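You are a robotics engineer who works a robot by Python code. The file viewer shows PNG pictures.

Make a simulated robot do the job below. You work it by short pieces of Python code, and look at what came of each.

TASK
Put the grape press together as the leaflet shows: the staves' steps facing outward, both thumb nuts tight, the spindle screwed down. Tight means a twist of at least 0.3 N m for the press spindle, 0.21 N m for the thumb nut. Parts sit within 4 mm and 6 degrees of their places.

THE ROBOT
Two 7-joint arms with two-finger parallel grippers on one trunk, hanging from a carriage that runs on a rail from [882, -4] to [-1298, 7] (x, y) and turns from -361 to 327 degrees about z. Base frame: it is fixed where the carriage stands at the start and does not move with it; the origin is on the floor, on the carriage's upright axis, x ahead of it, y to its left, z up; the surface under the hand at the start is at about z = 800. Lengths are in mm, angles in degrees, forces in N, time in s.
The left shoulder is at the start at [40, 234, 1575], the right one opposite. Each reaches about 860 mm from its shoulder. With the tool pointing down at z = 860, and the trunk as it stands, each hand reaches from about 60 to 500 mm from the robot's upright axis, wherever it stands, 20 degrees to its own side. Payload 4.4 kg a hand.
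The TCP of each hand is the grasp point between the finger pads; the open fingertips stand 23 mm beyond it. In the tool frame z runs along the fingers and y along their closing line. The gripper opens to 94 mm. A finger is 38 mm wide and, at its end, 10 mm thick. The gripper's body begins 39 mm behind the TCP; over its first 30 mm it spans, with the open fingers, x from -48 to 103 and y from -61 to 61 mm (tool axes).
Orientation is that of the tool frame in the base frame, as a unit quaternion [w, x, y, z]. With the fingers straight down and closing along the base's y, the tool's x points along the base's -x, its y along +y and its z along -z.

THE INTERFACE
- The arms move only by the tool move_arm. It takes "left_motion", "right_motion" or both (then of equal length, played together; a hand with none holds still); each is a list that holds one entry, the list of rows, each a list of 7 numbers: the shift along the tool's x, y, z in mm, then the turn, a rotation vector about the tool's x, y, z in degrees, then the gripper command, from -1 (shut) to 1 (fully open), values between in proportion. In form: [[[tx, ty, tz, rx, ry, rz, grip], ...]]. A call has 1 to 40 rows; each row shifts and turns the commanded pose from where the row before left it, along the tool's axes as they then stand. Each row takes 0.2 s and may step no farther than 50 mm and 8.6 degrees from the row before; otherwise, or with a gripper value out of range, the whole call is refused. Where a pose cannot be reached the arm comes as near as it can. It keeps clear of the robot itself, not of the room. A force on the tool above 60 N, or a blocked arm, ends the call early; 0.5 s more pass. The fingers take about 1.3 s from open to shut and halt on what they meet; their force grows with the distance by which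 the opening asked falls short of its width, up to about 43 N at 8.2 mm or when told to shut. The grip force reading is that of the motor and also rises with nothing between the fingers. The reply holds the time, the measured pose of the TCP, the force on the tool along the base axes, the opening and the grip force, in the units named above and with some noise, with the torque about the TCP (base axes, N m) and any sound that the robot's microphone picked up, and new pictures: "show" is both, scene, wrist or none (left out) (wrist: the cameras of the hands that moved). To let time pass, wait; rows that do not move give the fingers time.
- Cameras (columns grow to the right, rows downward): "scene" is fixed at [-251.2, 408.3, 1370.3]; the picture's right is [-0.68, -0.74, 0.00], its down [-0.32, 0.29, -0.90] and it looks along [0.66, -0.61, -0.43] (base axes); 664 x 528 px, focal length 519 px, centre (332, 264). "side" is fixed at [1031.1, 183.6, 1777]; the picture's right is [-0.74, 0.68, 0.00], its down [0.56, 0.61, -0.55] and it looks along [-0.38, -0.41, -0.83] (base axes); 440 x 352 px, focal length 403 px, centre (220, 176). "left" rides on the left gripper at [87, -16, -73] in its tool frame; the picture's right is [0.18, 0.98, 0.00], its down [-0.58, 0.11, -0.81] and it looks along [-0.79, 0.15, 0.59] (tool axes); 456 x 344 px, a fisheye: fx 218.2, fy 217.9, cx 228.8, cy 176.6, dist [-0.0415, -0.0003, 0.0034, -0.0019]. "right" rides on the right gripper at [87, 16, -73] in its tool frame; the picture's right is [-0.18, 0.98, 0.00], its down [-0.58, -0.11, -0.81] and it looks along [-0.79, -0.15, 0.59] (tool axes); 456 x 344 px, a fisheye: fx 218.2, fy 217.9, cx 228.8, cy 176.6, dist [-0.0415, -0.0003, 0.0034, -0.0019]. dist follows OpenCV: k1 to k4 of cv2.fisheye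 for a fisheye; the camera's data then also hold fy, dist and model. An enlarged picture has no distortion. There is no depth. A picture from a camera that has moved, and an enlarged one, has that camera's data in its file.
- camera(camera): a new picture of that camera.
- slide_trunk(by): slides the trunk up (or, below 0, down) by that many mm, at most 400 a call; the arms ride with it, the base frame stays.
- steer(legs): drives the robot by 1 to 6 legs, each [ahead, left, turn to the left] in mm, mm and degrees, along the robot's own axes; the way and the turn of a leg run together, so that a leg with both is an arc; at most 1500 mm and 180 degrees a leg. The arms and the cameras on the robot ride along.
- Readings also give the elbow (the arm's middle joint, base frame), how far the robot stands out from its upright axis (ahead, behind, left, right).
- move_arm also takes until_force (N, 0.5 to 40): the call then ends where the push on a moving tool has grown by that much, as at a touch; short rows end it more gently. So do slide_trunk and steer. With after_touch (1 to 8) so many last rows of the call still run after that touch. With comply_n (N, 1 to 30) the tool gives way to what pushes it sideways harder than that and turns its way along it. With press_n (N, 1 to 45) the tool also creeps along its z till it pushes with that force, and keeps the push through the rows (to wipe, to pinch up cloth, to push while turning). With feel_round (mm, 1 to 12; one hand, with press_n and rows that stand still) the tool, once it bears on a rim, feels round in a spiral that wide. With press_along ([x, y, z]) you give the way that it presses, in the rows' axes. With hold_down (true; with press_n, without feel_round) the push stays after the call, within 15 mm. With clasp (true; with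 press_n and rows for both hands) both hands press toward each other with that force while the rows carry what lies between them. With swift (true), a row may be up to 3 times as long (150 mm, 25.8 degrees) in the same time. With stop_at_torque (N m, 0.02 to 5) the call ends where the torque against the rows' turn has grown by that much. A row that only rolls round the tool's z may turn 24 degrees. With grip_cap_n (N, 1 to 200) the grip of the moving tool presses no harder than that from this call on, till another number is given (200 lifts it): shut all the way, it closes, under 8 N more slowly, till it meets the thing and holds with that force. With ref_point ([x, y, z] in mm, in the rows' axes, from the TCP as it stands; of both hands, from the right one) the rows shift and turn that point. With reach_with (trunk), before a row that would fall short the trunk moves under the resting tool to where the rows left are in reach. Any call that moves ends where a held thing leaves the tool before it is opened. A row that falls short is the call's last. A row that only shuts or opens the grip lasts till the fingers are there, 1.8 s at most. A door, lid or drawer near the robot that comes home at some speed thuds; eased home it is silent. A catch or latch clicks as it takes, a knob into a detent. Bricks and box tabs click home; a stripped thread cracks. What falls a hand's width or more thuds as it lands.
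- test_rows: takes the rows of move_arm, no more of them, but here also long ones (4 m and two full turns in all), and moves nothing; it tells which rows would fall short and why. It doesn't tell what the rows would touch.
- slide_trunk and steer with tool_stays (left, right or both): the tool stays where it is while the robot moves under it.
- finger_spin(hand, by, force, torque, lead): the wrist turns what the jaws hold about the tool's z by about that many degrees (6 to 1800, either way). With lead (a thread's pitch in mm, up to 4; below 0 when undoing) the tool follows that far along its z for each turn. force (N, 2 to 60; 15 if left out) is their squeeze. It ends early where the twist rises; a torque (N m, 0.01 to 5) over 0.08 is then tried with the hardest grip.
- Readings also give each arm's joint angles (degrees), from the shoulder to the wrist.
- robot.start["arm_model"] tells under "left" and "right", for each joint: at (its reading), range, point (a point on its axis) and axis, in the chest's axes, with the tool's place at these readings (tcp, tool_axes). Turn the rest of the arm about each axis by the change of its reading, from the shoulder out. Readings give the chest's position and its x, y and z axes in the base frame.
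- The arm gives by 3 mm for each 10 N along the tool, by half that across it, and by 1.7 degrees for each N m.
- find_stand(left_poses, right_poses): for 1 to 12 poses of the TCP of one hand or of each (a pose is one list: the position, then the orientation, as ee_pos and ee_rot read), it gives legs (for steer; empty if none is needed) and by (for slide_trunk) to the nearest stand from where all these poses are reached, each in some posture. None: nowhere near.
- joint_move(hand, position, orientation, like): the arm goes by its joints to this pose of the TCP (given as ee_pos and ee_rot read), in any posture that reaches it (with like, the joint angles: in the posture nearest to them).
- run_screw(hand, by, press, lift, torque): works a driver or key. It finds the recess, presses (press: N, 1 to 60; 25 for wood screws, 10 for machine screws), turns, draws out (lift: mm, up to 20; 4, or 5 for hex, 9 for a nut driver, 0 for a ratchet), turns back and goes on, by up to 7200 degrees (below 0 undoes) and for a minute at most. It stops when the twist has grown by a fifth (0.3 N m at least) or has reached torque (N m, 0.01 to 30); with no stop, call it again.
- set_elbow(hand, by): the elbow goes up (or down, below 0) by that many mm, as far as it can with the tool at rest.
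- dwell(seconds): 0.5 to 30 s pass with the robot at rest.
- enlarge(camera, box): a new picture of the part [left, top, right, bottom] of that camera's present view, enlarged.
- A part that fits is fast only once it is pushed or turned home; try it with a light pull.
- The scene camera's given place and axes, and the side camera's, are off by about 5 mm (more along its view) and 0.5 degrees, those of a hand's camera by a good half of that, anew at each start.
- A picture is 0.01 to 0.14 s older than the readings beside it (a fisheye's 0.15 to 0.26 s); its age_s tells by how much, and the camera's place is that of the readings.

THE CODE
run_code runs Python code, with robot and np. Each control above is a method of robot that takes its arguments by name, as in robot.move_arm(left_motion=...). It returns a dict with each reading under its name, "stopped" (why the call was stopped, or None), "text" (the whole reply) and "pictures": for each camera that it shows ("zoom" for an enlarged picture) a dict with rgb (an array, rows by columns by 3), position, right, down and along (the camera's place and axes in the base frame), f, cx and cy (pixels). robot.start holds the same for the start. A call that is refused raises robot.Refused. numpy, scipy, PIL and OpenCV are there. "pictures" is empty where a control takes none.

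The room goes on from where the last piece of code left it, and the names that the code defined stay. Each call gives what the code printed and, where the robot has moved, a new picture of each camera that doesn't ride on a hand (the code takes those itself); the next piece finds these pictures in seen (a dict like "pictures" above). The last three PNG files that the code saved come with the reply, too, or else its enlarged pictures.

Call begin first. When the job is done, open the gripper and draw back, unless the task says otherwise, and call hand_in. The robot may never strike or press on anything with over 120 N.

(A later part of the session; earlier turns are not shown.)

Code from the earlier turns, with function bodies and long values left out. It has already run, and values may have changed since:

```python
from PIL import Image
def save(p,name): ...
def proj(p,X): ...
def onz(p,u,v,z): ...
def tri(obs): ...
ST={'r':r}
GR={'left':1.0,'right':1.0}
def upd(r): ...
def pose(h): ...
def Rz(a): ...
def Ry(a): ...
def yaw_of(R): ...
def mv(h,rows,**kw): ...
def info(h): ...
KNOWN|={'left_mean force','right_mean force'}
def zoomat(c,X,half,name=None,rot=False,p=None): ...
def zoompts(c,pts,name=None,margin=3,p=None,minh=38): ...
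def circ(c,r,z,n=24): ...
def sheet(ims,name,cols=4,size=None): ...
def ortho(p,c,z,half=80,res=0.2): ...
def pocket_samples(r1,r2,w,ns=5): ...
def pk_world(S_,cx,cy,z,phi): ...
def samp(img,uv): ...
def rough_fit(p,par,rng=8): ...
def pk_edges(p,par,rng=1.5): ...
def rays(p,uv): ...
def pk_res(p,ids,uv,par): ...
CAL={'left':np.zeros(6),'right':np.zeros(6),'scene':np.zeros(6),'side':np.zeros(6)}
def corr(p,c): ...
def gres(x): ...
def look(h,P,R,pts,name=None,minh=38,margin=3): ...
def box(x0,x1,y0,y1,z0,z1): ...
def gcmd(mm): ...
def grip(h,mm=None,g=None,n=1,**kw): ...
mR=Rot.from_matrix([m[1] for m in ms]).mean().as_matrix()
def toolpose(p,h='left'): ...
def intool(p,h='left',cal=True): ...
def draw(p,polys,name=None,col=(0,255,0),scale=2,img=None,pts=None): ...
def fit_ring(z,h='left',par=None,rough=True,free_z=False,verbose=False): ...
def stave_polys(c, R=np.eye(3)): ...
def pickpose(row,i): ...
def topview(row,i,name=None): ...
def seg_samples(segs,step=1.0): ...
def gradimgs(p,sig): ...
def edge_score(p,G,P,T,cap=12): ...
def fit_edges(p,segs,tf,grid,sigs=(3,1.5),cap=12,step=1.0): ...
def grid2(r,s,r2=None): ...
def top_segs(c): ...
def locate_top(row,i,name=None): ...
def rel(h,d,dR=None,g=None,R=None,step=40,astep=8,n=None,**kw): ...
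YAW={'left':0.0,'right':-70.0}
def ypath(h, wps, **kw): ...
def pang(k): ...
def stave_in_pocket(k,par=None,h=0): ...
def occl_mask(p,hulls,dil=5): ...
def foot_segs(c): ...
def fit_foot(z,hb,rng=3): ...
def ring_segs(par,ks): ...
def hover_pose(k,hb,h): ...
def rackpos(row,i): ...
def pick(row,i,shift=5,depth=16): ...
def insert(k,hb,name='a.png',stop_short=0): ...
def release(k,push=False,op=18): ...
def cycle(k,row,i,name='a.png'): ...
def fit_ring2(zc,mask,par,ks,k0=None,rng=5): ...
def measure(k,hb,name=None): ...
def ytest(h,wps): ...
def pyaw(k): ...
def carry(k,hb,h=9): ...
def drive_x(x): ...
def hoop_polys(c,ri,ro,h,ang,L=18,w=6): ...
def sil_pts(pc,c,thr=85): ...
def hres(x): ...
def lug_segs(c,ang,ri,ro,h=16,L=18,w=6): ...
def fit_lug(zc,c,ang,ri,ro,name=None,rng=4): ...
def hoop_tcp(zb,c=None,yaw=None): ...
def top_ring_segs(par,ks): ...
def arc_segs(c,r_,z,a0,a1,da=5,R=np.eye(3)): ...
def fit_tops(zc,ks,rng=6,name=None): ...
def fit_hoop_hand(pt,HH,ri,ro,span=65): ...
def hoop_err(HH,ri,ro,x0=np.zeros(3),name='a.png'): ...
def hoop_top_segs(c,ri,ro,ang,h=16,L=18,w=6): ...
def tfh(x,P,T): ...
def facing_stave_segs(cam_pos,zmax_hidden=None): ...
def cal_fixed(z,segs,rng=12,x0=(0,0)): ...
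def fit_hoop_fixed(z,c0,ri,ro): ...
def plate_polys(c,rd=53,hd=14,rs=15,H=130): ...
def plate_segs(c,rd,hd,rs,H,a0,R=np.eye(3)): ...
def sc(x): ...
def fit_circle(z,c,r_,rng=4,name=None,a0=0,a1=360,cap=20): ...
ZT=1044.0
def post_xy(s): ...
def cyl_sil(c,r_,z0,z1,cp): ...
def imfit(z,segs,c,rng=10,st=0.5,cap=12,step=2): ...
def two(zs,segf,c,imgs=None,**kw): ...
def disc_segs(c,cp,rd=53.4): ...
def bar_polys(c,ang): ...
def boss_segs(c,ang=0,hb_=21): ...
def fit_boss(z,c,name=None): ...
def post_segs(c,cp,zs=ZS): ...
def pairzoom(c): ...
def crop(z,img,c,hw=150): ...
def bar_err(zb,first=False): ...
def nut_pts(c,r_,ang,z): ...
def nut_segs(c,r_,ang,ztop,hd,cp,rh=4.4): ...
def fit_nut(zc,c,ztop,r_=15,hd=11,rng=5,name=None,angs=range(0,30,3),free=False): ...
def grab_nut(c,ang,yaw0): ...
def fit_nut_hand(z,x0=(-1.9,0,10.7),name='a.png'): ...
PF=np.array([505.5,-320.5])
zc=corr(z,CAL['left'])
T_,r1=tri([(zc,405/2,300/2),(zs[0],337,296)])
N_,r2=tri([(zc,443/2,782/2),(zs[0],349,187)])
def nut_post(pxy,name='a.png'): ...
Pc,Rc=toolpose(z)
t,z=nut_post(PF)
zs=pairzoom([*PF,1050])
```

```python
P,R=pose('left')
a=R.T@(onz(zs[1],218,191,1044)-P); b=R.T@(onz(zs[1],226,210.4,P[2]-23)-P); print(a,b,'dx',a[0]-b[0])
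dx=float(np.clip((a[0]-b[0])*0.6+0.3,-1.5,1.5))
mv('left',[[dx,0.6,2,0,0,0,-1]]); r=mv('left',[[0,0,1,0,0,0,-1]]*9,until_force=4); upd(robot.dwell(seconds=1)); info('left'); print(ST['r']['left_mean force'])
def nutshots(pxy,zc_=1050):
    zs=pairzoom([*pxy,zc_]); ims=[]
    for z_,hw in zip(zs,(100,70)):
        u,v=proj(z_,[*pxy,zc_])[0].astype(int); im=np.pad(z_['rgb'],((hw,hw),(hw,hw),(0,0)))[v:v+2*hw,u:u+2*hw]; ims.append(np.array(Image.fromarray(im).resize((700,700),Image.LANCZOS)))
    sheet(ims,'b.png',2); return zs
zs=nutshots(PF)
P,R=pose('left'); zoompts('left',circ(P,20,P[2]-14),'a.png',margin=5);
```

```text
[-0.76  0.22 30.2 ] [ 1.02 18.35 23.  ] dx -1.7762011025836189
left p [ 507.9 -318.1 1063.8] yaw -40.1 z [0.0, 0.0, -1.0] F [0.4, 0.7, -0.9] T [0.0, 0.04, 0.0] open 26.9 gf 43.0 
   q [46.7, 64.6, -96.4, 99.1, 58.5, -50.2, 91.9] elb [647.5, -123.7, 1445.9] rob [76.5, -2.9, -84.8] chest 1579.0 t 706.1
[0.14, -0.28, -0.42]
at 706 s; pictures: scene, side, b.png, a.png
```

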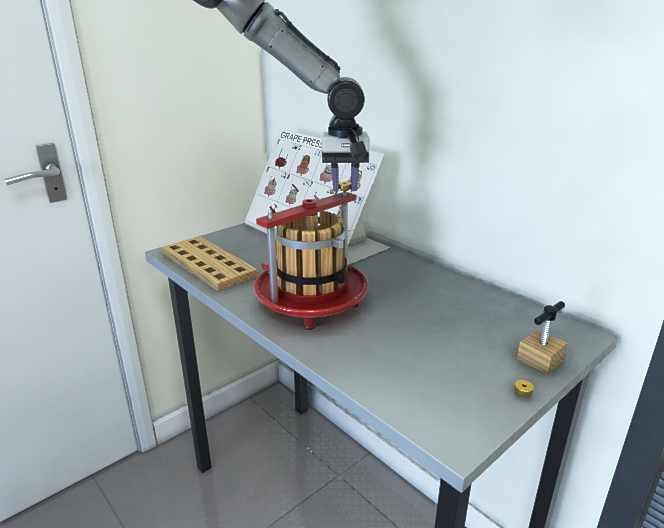

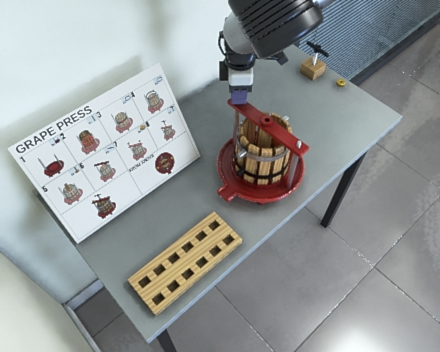

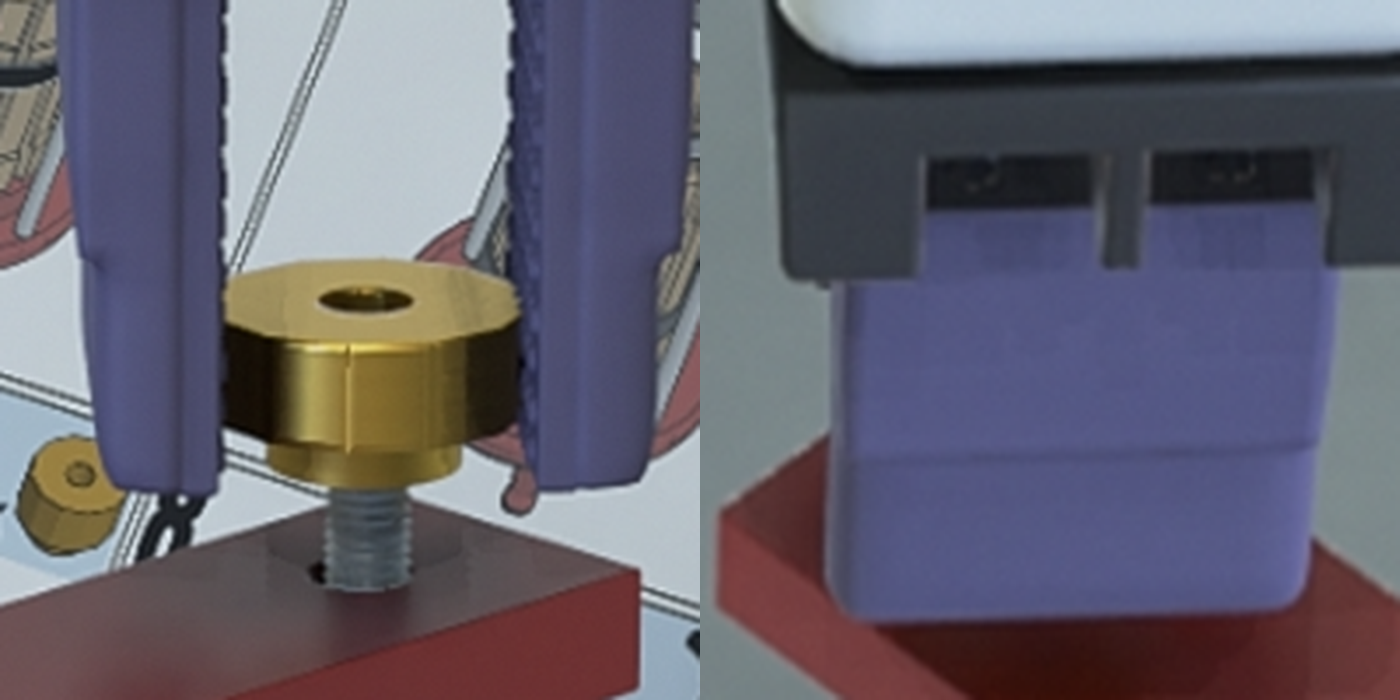

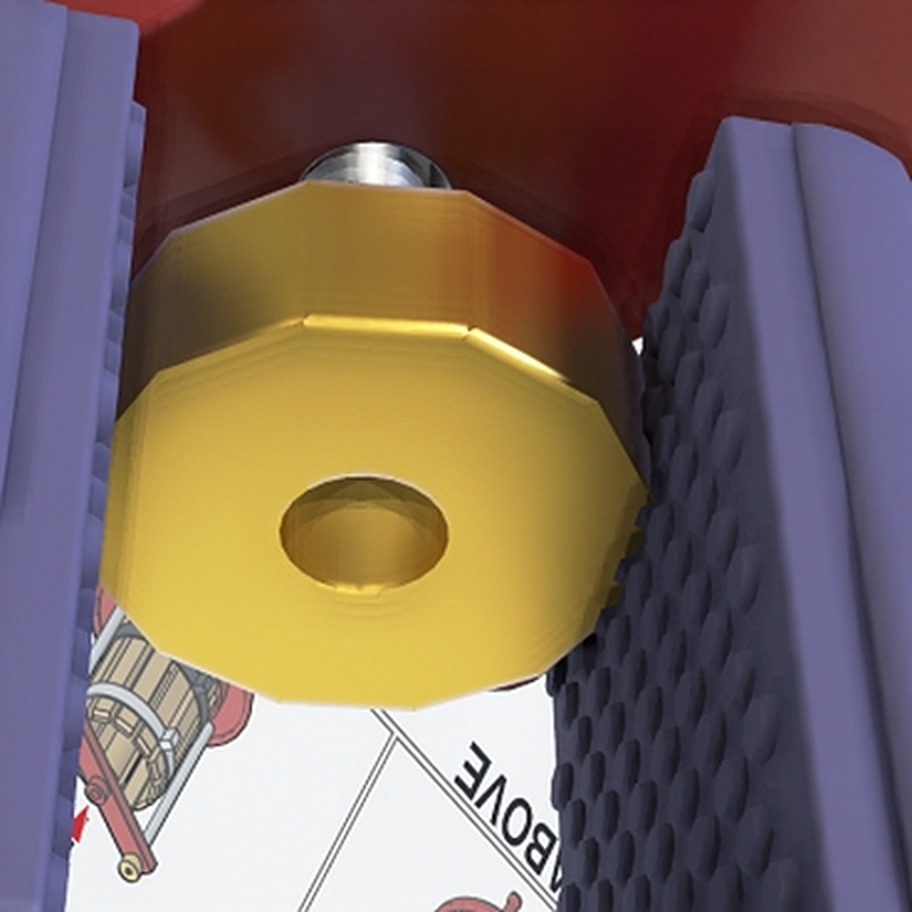

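```python
r=mv('left',[[0,0,1,0,0,0,-1]]*8,until_force=4); upd(robot.dwell(seconds=1)); info('left'); print(ST['r']['left_mean force']); print(r['text'])
zs=nutshots(PF)
```

```text
STOPPED: stopped in row 6 (left hand): the force on the tool changed by as much as was asked; the commanded pose now lies on the row's line, as far along as the tool got
left p [ 506.8 -319.5 1057.6] yaw -40.2 z [0.0, 0.0, -1.0] F [0.3, 0.2, 0.0] T [-0.06, 0.01, 0.03] open 26.9 gf 42.4 
   q [47.6, 63.8, -98.4, 98.1, 58.4, -48.9, 92.4] elb [646.3, -127.6, 1444.7] rob [76.5, -2.9, -84.8] chest 1579.6 t 708.8
[-0.25, 0.2, 0.22]
t: 707.8
left_ee_pos: [506.8, -319.5, 1057.6]
left_ee_rot: [0.0, 0.343, 0.939, 0.0]
left_force: [0.4, -0.1, -0.2]
left_wrist_torque: [-0.06, -0.01, 0.0]
left_opening: 26.9
left_finger_force: 43.0
left_joint angles: [47.6, 63.8, -98.4, 98.1, 58.4, -48.9, 92.4]
left_elbow: [646.3, -127.6, 1444.7]
right_ee_pos: [-386.7, -202.2, 1193.1]
right_ee_rot: [0.001, 0.82, 0.573, 0.001]
right_force: [0.4, -0.2, 0.2]
right_wrist_torque: [0.02, 0.03, 0.03]
right_opening: 93.9
right_finger_force: 0.0
right_joint angles: [-56.5, 43.5, 32.2, 130.8, 50.5, -83.0, 34.4]
right_elbow: [-440.2, 115.1, 1412.9]
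left joints allow a turn about the tool's z of: [280.0, -80.0]
trunk travel left (down, up): [-717.0, 53.0]
robot x, y, heading: [76.5, -2.9, -84.8]
stands out: [415.0, 235.0, 629.0, 581.0]
chest position: [73.8, -0.2, 1579.6]
chest axes: [[0.092, -0.9958, 0.0], [0.9958, 0.092, 0.0], [0.0, 0.0, 1.0]]
stopped in row 6 (left hand): the force on the tool changed by as much as was asked; the commanded pose now lies on the row's line, as far along as the tool got
at 709 s; pictures: scene, side, b.png
```

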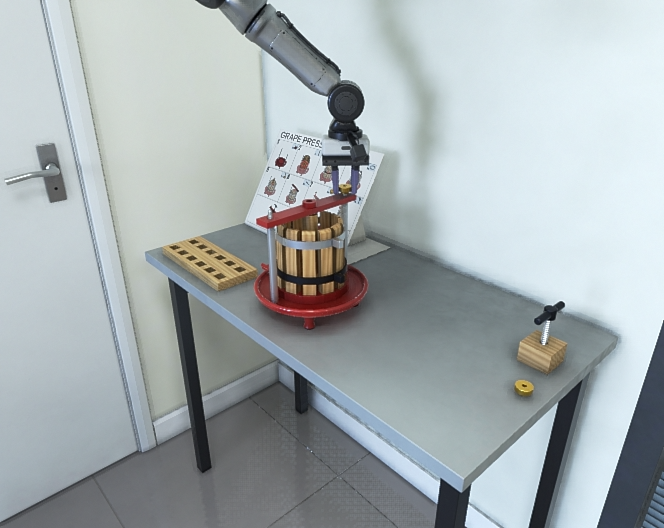

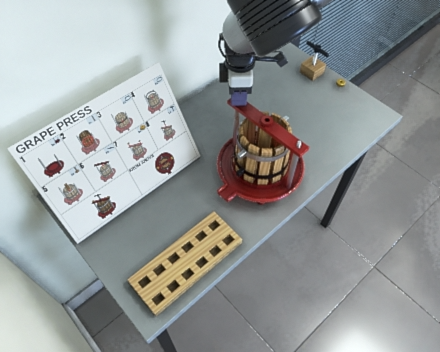

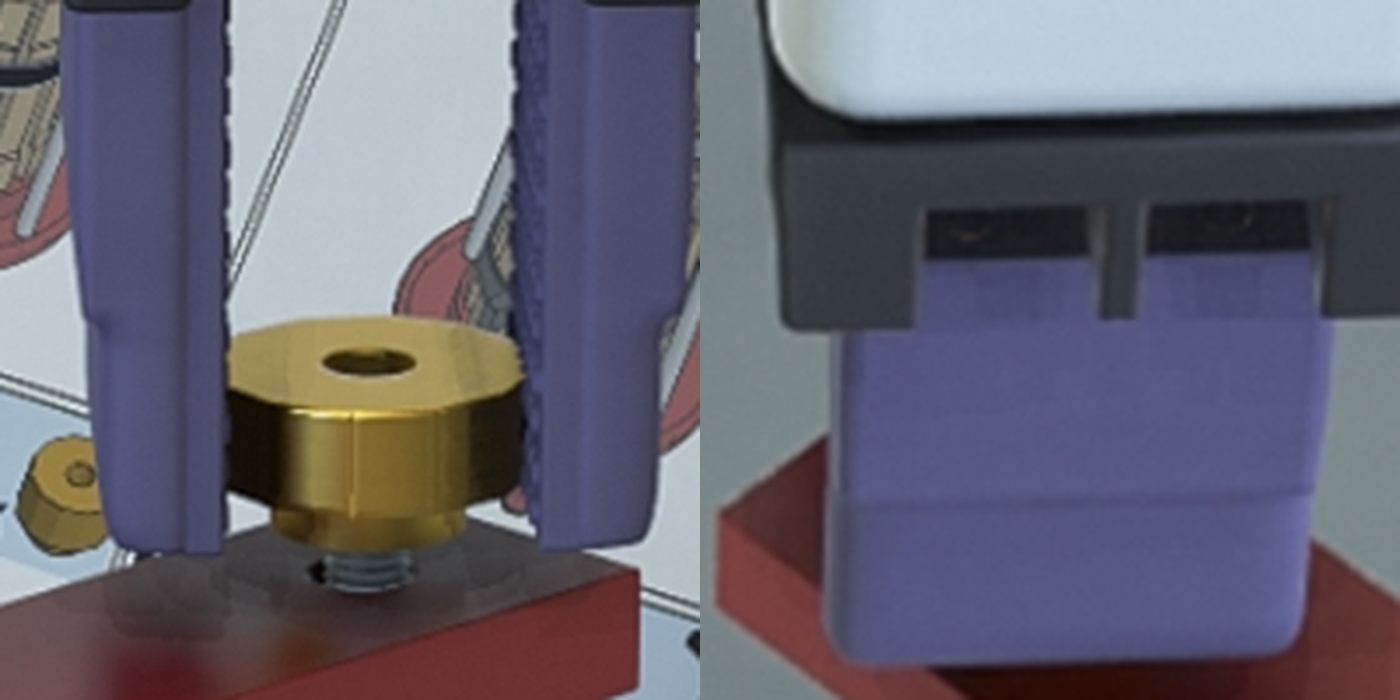

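```python
zs0=zs
r=mv('left',[[0,0,0,0,0,15,-1]]*12,press_n=4,stop_at_torque=0.2); info('left')
upd(robot.dwell(seconds=1)); print(ST['r']['left_mean force']); zs=nutshots(PF)
```

```text
left p [ 509.2 -320.  1057.6] yaw 139.8 z [0.001, 0.002, -1.0] F [2.6, -2.0, 5.0] T [-0.11, -0.13, 0.01] open 27.0 gf 43.3 
   q [63.0, 61.2, -119.7, 97.6, 61.0, -41.5, -82.2] elb [645.3, -163.5, 1472.1] rob [76.5, -2.9, -84.8] chest 1579.6 t 711.8
[2.89, -1.96, 3.87]
at 713 s; pictures: scene, side, b.png
```

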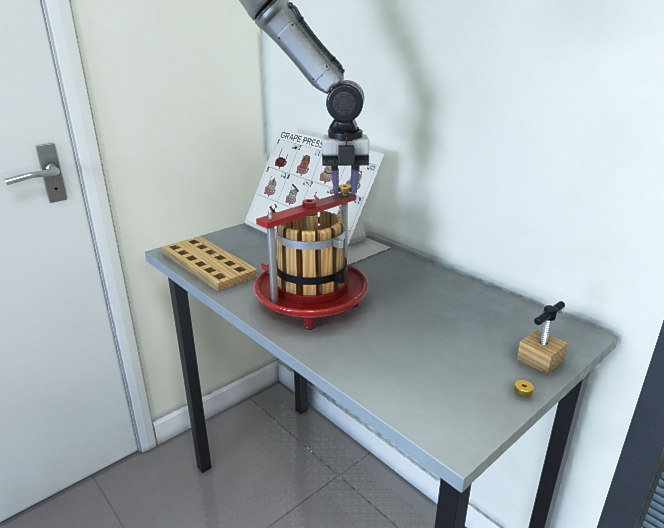

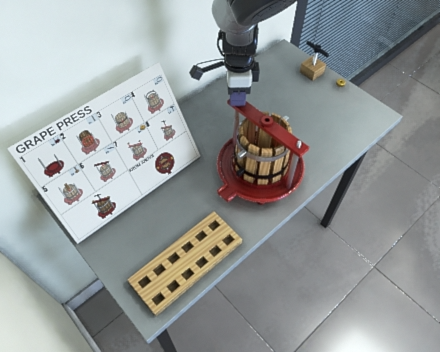

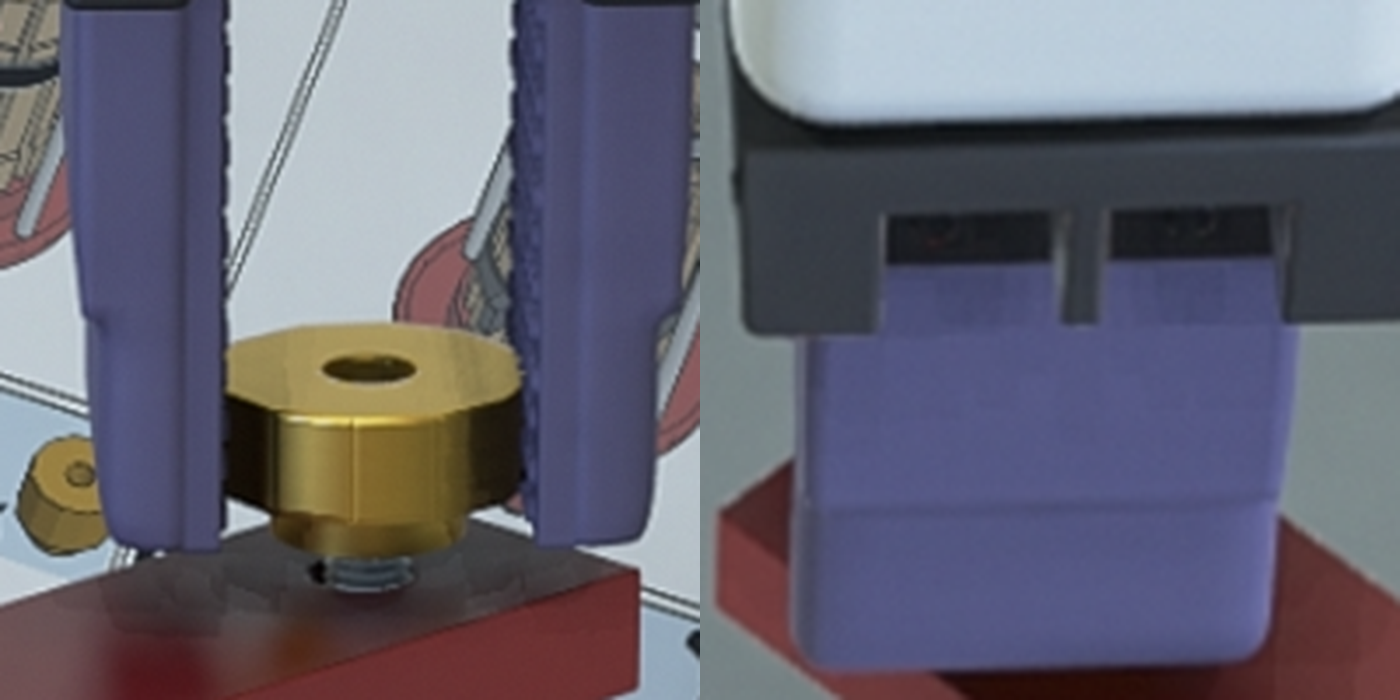

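```python
CAL['left'][:3]+=mR.T@np.array([-1.2,0,0])
grip('left',38); upd(robot.dwell(seconds=1)); info('left')
def nut_in_tool(ztop,name='a.png',rng=4):
    P,R=pose('left'); z=zoompts('left',circ(P,22,ztop),margin=5); Pc,Rc=toolpose(z); zt=ztop+(Pc[2]-P[2])/2
    x=fit_nut(corr(z,CAL['left']),Pc[:2],zt,14.6,9.7,rng=rng,name=name); t=Rc.T@(np.r_[x[:2],zt]-Pc); print('nut in tool',t); return t,x
t,x=nut_in_tool(pose('left')[0][2]-11.4)
```

```text
left p [ 507.8 -321.2 1057.5] yaw 139.4 z [0.004, -0.001, -1.0] F [-0.1, 0.2, 0.5] T [0.02, -0.02, -0.01] open 38.0 gf 0.1 
   q [63.1, 61.3, -119.7, 97.8, 60.7, -41.5, -82.2] elb [637.5, -163.7, 1476.3] rob [76.5, -2.9, -84.8] chest 1579.6 t 715.0
nut [ 505.78 -320.45   10.34] 16.892187259294424
nut in tool [-0.78  0.1  11.48]
at 715 s; pictures: scene, side, a.png
```

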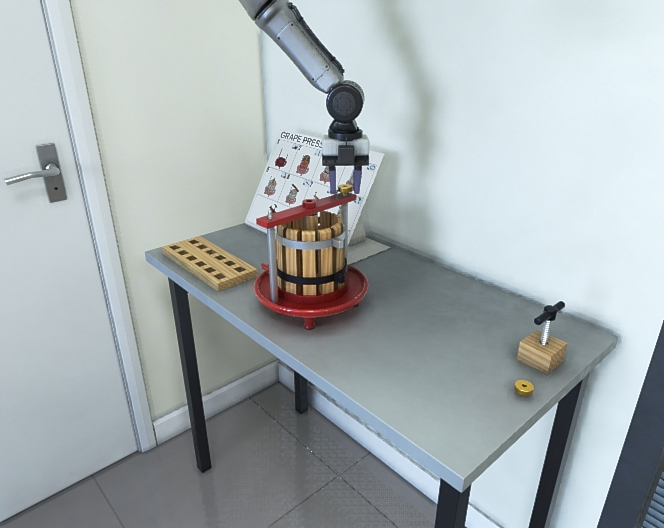

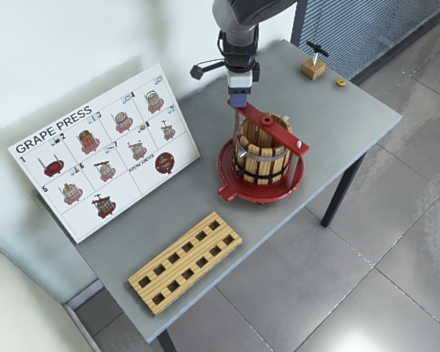

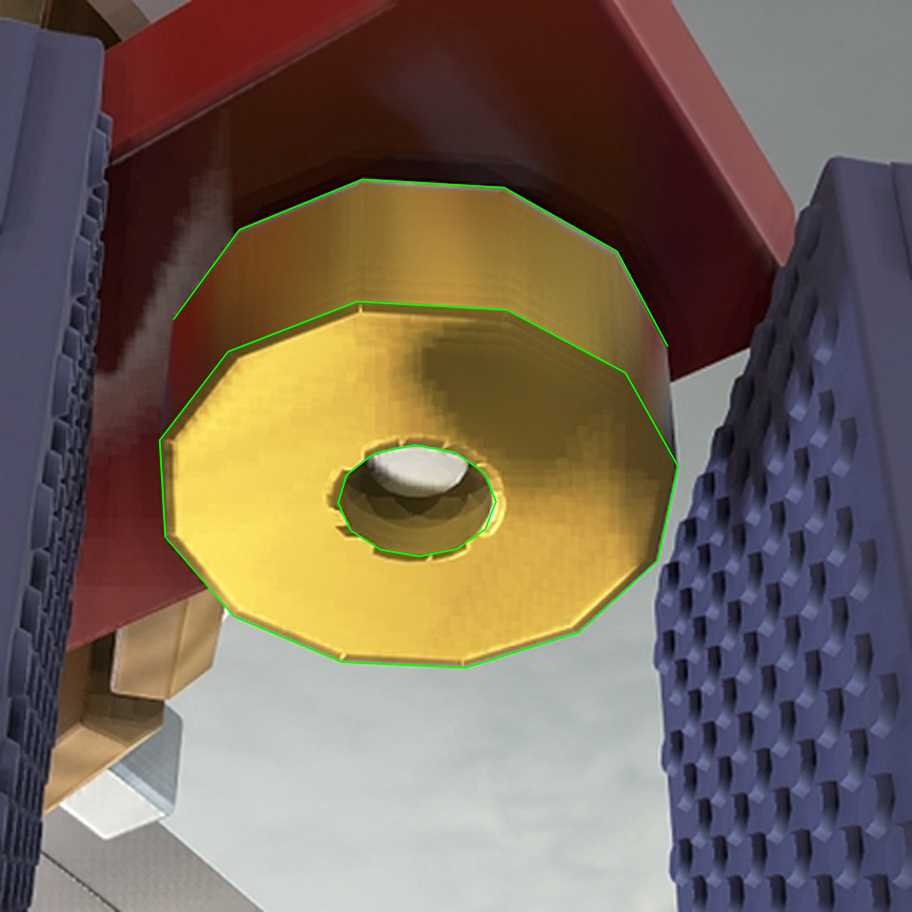

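```python
mv('left',[[-0.6,0,0,0,0,0,GR['left']]])
r=upd(robot.finger_spin(hand='left',by=1600,force=15,torque=0.3,lead=1.25))
print('\n'.join(l for l in r['text'].split('\n') if not l.startswith('right'))); print(r['stopped'])
zs=nutshots(PF)
```

```text
t: 775.3
left_ee_pos: [506.9, -320.1, 1051.4]
left_ee_rot: [0.006, -0.494, 0.869, -0.003]
left_force: [-0.1, -0.2, 0.5]
left_mean force: [0.04, -0.08, 0.17]
left_wrist_torque: [-0.01, -0.01, -0.02]
left_opening: 42.3
left_finger_force: 0.1
left_joint angles: [37.1, 63.4, -84.6, 97.4, 56.0, -53.4, -171.3]
left_elbow: [645.2, -107.5, 1425.6]
trunk travel left (down, up): [-717.0, 53.0]
robot x, y, heading: [76.5, -2.9, -84.8]
stands out: [466.0, 235.0, 627.0, 581.0]
chest position: [74.5, -0.9, 1579.2]
chest axes: [[0.092, -0.9958, 0.0], [0.9958, 0.092, 0.0], [0.0, 0.0, 1.0]]
fingers rolled: 980.0
strokes: 6
None
at 775 s; pictures: scene, side, b.png
```

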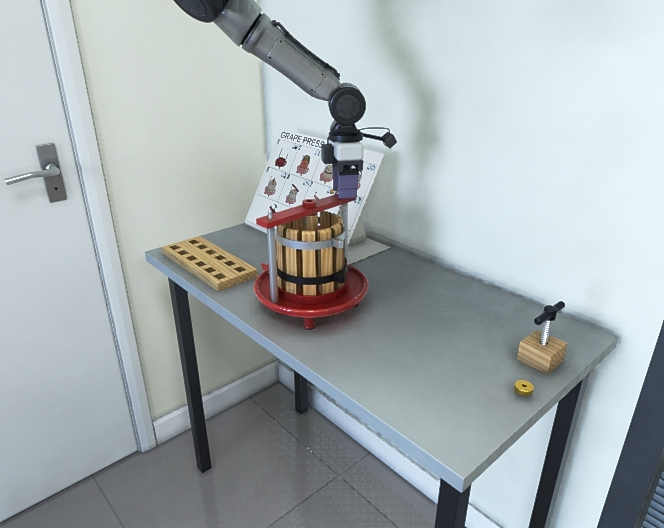

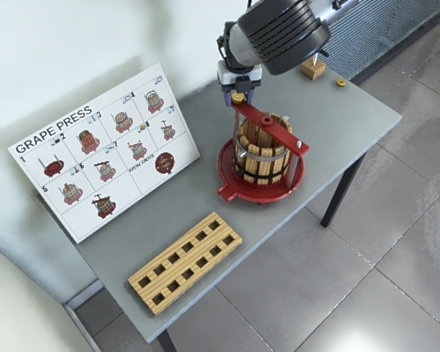

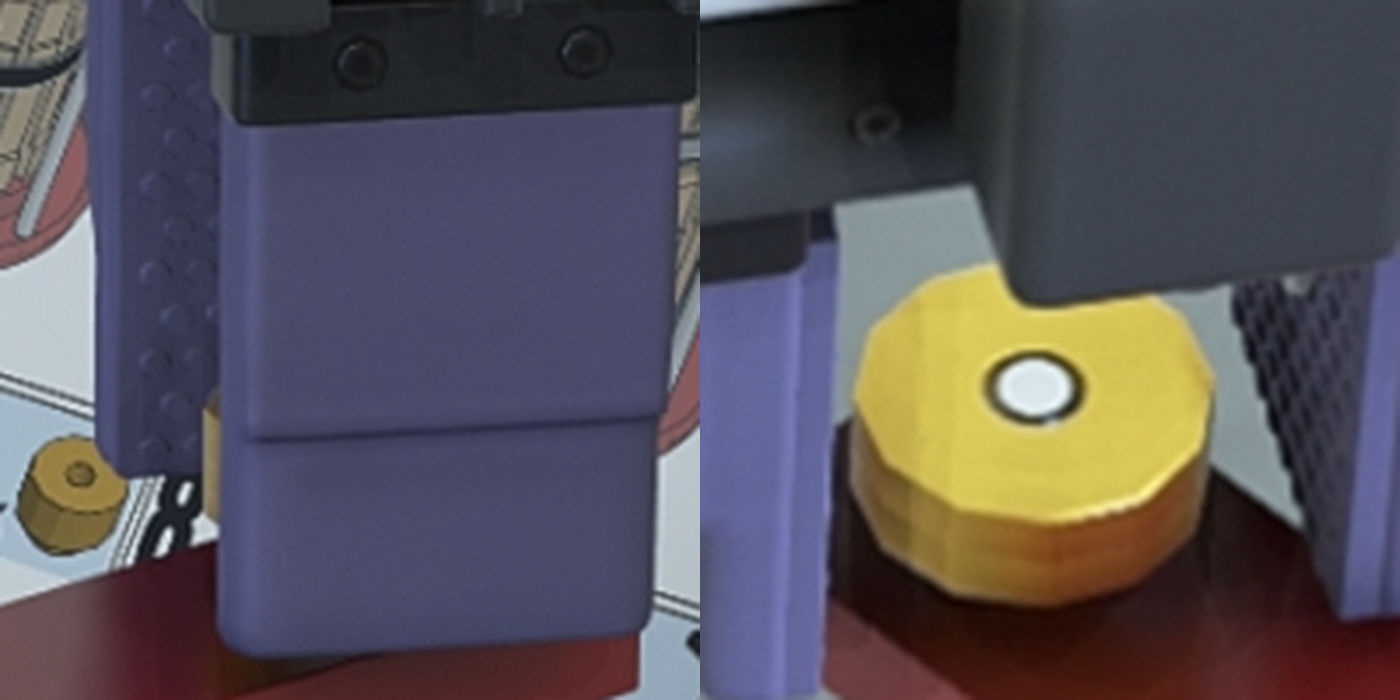

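```python
print({k:v for k,v in r.items() if not k.startswith(('left','right','chest')) and k not in('text','pictures')})
GR['left']=gcmd(42); mv('left',[[0,0,-2.5,0,0,0,GR['left']]])
YAW['left']=yaw_of(pose('left')[1])-360; print(YAW['left'])
P=pose('left')[0]; ypath('left',[(P,-220)]); upd(robot.dwell(seconds=1)); info('left')
zs=nutshots(PF); t,x=nut_in_tool(1042.7)
```

```text
{'stopped': None, 't': 775.3, 'trunk travel left (down, up)': [-717.0, 53.0], 'robot x, y, heading': [76.5, -2.9, -84.8], 'stands out': [466.0, 235.0, 627.0, 581.0], 'fingers rolled': 980.0, 'strokes': 6}
-300.768566747208
left p [ 507.2 -319.7 1054.2] yaw 140.1 z [-0.006, 0.0, -1.0] F [1.7, 0.7, -0.3] T [0.03, 0.01, 0.03] open 42.3 gf 0.0 
   q [27.7, 62.8, -71.6, 97.6, 55.3, -57.2, -94.7] elb [637.5, -88.6, 1405.6] rob [76.5, -2.9, -84.8] chest 1579.2 t 779.6
nut [ 507.33 -320.39   21.61] 17.675580115521594
nut in tool [ 0.58 -0.28 12.4 ]
at 780 s; pictures: scene, side, b.png, a.png
```

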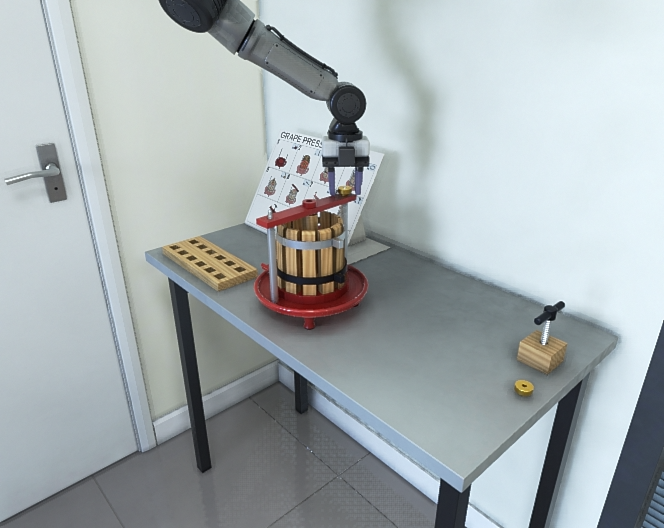

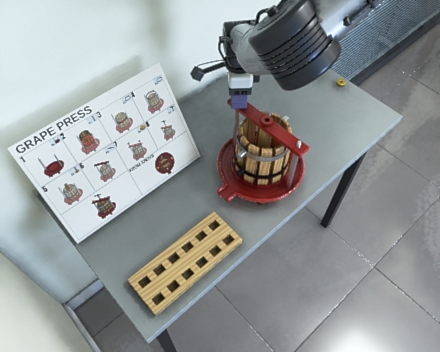

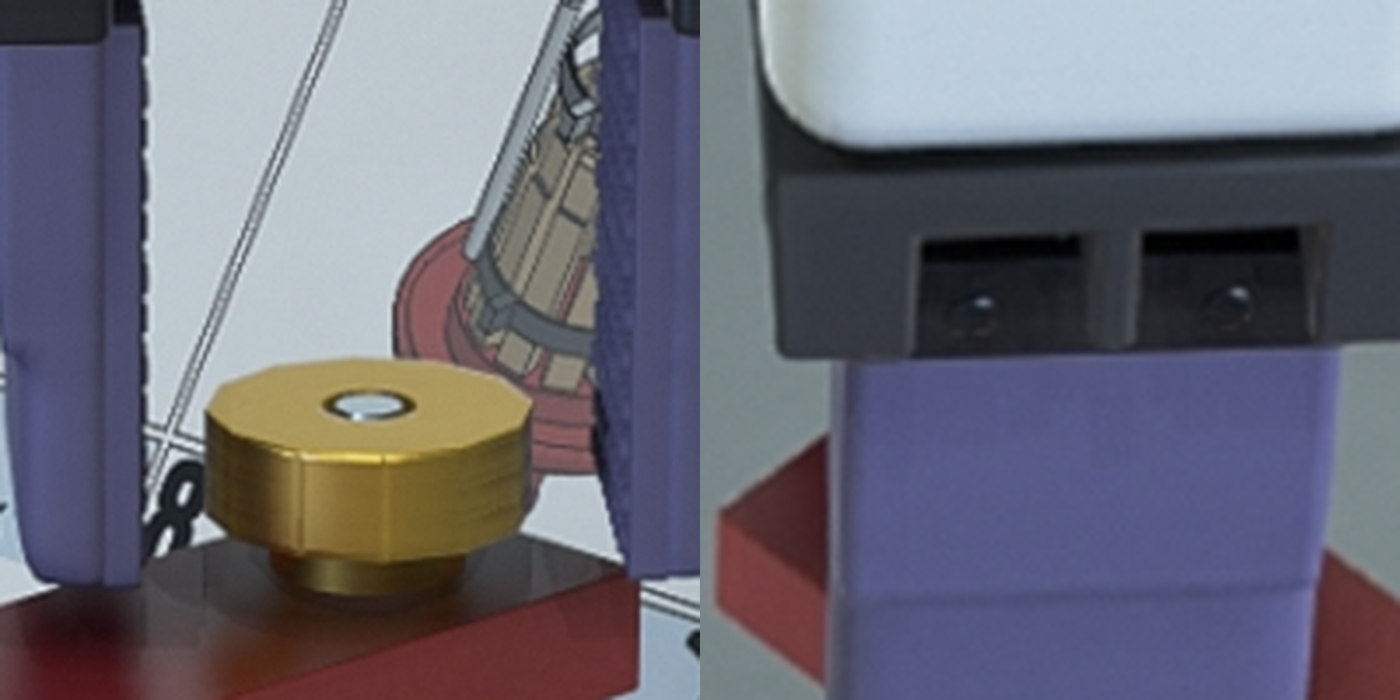

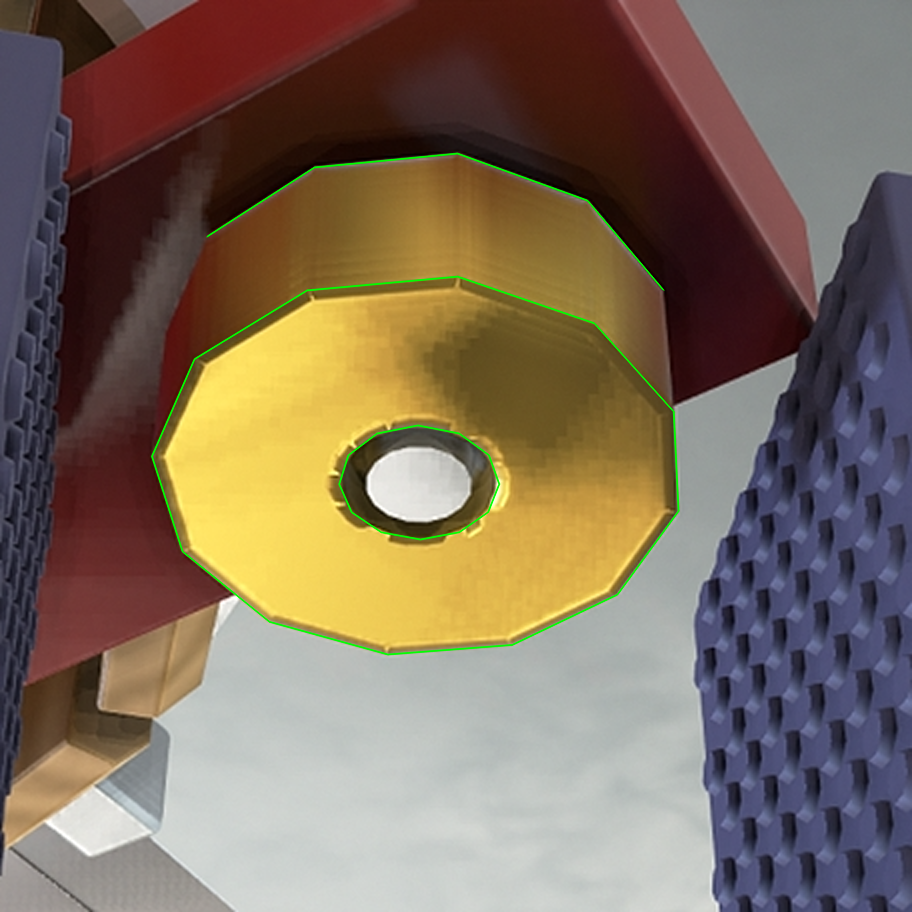

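```python
mv('left',[[0.4,-0.2,-1.0,0,0,0,GR['left']]])
def spin(**kw):
    r=upd(robot.finger_spin(hand='left',**kw)); GR['left']=gcmd(r['left_opening'])
    print('\n'.join(l for l in r['text'].split('\n') if l.split(':')[0] not in KNOWN)); print('stopped:',r['stopped']); info('left'); return r
r=spin(by=800,force=15,torque=0.3,lead=1.25)
```

```text
fingers rolled: 740.0
strokes: 6
stopped: the twist at the wrist rose to the torque asked for
stopped: the twist at the wrist rose to the torque asked for
left p [ 507.6 -320.2 1052. ] yaw 118.4 z [-0.001, 0.005, -1.0] F [0.0, 0.0, -0.4] T [0.02, 0.0, 0.02] open 43.9 gf 0.1 
   q [24.6, 62.1, -67.5, 97.1, 54.8, -58.4, -117.8] elb [640.5, -82.2, 1400.1] rob [76.5, -2.9, -84.8] chest 1579.2 t 842.9
at 843 s; pictures: scene, side
```

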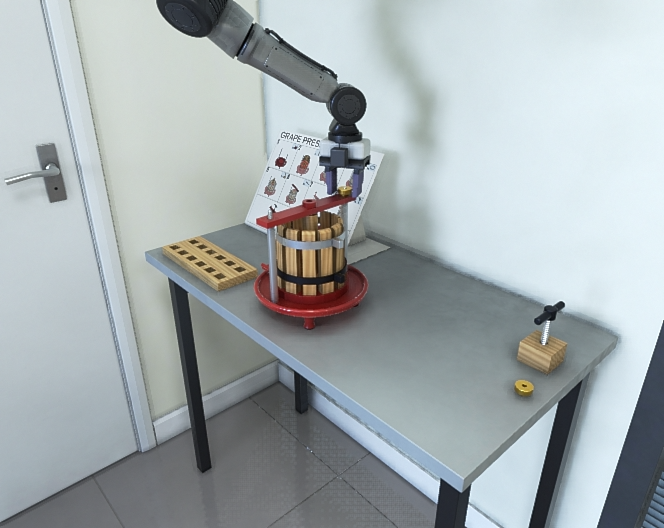

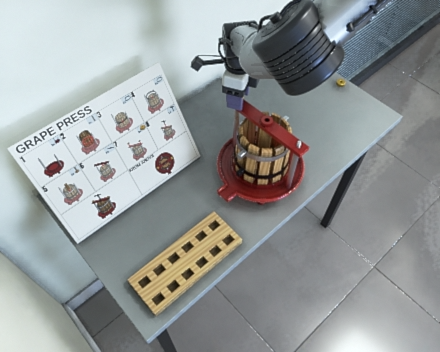

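```python
def tz(n=5):
    T=[];F=[]
    for i in range(n):
        r=upd(robot.dwell(seconds=0.5)); T.append(r['left_wrist_torque']); F.append(r['left_mean force'])
    return np.mean(T,0),np.mean(F,0)
def torque_up(target,step=0.6,maxang=25):
    T0,F0=tz(); print('start',T0,F0); a=0; y0=yaw_of(pose('left')[1])
    while a<maxang:
        r=mv('left',[[0,0,0,0,0,step,-1]]); a+=step; T,F=tz(4)
        print('  cmd %.1f  read %.1f  Tz %.3f'%(a,(y0-yaw_of(pose('left')[1])+180)%360-180,T[2]),T[:2],F)
        if T[2]>=target: break
    return T[2]
def check_nut(pxy,ztop,target=0.29):
    P=pose('left')[0]; mv('left',[[0,0,P[2]-(ztop+11.5),0,0,0,GR['left']]]); upd(robot.dwell(seconds=0.5))
    t,x=nut_in_tool(ztop); y=yaw_of(pose('left')[1]); dy=((x[2]+15-y)+15)%30-15
    rel('left',pose('left')[1]@np.r_[t[:2],0],Rz(dy)); upd(robot.dwell(seconds=0.5)); t,x0=nut_in_tool(ztop)
    grip('left',g=-1); info('left'); T=torque_up(target)
    grip('left',42); upd(robot.dwell(seconds=1)); t,x1=nut_in_tool(ztop); print('nut turned by',((x0[2]-x1[2])+15)%30-15)
    zs=nutshots(pxy)
check_nut(PF,1043.0)
```

```text
nut [ 507.12 -321.5    10.09] 12.706165232460343
nut in tool [ 1.64  0.   12.26]
nut [ 506.7  -321.3    12.44] 17.62463122240594
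nut in tool [-1.48  0.65 13.32]
left p [ 508.6 -320.9 1055.1] yaw 115.1 z [-0.003, 0.002, -1.0] F [-0.9, -1.0, 0.2] T [0.0, 0.0, 0.02] open 28.1 gf 42.8 
   q [25.3, 62.3, -67.9, 97.2, 55.3, -58.5, -121.3] elb [634.9, -85.2, 1405.6] rob [76.5, -2.9, -84.8] chest 1579.2 t 845.9
start [-0.01  0.03  0.02] [-2.03 -1.02  0.09]
  cmd 0.6  read 0.4  Tz 0.113 [ 0.02 -0.02] [-2.32 -1.56 -0.01]
  cmd 1.2  read 1.1  Tz 0.133 [0.01 0.  ] [-2.32 -1.95 -0.02]
  cmd 1.8  read 1.6  Tz 0.125 [0.01 0.  ] [-2.22 -1.46 -0.13]
  cmd 2.4  read 2.4  Tz 0.135 [-0.    0.01] [-1.61  0.88  3.08]
  cmd 3.0  read 2.6  Tz 0.145 [0.01 0.03] [-1.6   0.75  2.95]
  cmd 3.6  read 3.6  Tz 0.155 [0.01 0.02] [-1.42  0.95  2.91]
  cmd 4.2  read 4.4  Tz 0.142 [0.01 0.  ] [-0.27  0.02 -0.02]
  cmd 4.8  read 4.6  Tz 0.130 [ 0.01 -0.02] [0.05 0.06 0.12]
  cmd 5.4  read 5.5  Tz 0.133 [0.01 0.01] [-0.18 -0.03  0.03]
  cmd 6.0  read 5.9  Tz 0.128 [0.   0.03] [0.02 0.02 0.03]
  cmd 6.6  read 6.6  Tz 0.163 [0.01 0.01] [ 0.03  0.03 -0.11]
  cmd 7.2  read 7.0  Tz 0.135 [ 0.   -0.01] [-0.15 -0.01  0.18]
  cmd 7.8  read 7.6  Tz 0.150 [ 0.02 -0.02] [-1.42 -1.38  0.02]
  cmd 8.4  read 8.3  Tz 0.165 [-0.    0.01] [-0.21 -0.25  0.3 ]
  cmd 9.0  read 8.9  Tz 0.177 [-0.01  0.  ] [-0.08 -0.11  0.11]
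  cmd 9.6  read 9.6  Tz 0.138 [-0.01 -0.02] [-0.23  0.01  0.21]
  cmd 10.2  read 10.0  Tz 0.125 [0.02 0.01] [-0.43  0.93  3.15]
  cmd 10.8  read 10.8  Tz 0.137 [-0.   -0.02] [-0.41  0.6   2.89]
  cmd 11.4  read 11.4  Tz 0.160 [0.02 0.01] [-0.3   0.68  2.9 ]
  cmd 12.0  read 11.8  Tz 0.168 [-0.01 -0.  ] [-0.57  0.78  3.02]
  cmd 12.6  read 12.6  Tz 0.152 [0.   0.01] [-0.23  0.05  0.13]
  cmd 13.2  read 13.1  Tz 0.175 [ 0.01 -0.  ] [ 0.01 -0.05  0.  ]
  cmd 13.8  read 13.9  Tz 0.152 [0. 0.] [-0.2  -0.04  0.16]
  cmd 14.4  read 14.3  Tz 0.140 [-0.01 -0.  ] [-0.13  0.12 -0.04]
  cmd 15.0  read 15.2  Tz 0.160 [0.   0.01] [-0.15  0.1   0.1 ]
  cmd 15.6  read 15.5  Tz 0.140 [0.02 0.02] [ 1.83 -1.82  0.09]
  cmd 16.2  read 16.2  Tz 0.178 [0.   0.04] [ 0.92 -3.34 -0.28]
  cmd 16.8  read 16.6  Tz 0.138 [0.03 0.  ] [ 0.8  -3.4  -0.02]
  cmd 17.4  read 17.2  Tz 0.163 [0.01 0.03] [ 0.96 -3.32  0.01]
  cmd 18.0  read 17.8  Tz 0.148 [0.03 0.04] [ 0.94 -3.12 -0.18]
  cmd 18.6  read 18.5  Tz 0.158 [-0.06  0.17] [ 2.3  -1.63 -0.03]
  cmd 19.2  read 19.0  Tz 0.150 [0.01 0.03] [ 2.02 -1.86 -0.08]
  cmd 19.8  read 19.7  Tz 0.165 [0.02 0.05] [ 1.07 -3.28 -0.16]
  cmd 20.4  read 20.2  Tz 0.152 [ 0.   -0.03] [-1.48 -2.04 -0.04]
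  cmd 21.0  read 21.0  Tz 0.170 [-0.01 -0.02] [-1.88 -1.97  0.05]
  cmd 21.6  read 21.4  Tz 0.170 [-0.01 -0.01] [-0.36  0.11  0.27]
  cmd 22.2  read 22.2  Tz 0.158 [ 0.   -0.01] [-0.16  0.07  0.06]
  cmd 22.8  read 22.6  Tz 0.153 [0.04 0.03] [ 0.31 -2.78 -0.02]
  cmd 23.4  read 23.2  Tz 0.168 [0.07 0.03] [ 0.18 -2.9  -0.06]
  cmd 24.0  read 24.1  Tz 0.145 [-0.04  0.16] [ 1.99 -2.05 -0.04]
  cmd 24.6  read 24.4  Tz 0.142 [0.06 0.19] [-0.79 -2.3   0.04]
  cmd 25.2  read 25.0  Tz 0.152 [-0.03  0.19] [ 1.43 -2.34  0.04]
nut [ 507.88 -321.18   16.45] 16.159648946119407
nut in tool [ 0.06 -0.83 12.42]
nut turned by -4.010587343242644
at 953 s; pictures: scene, side, a.png, b.png
```

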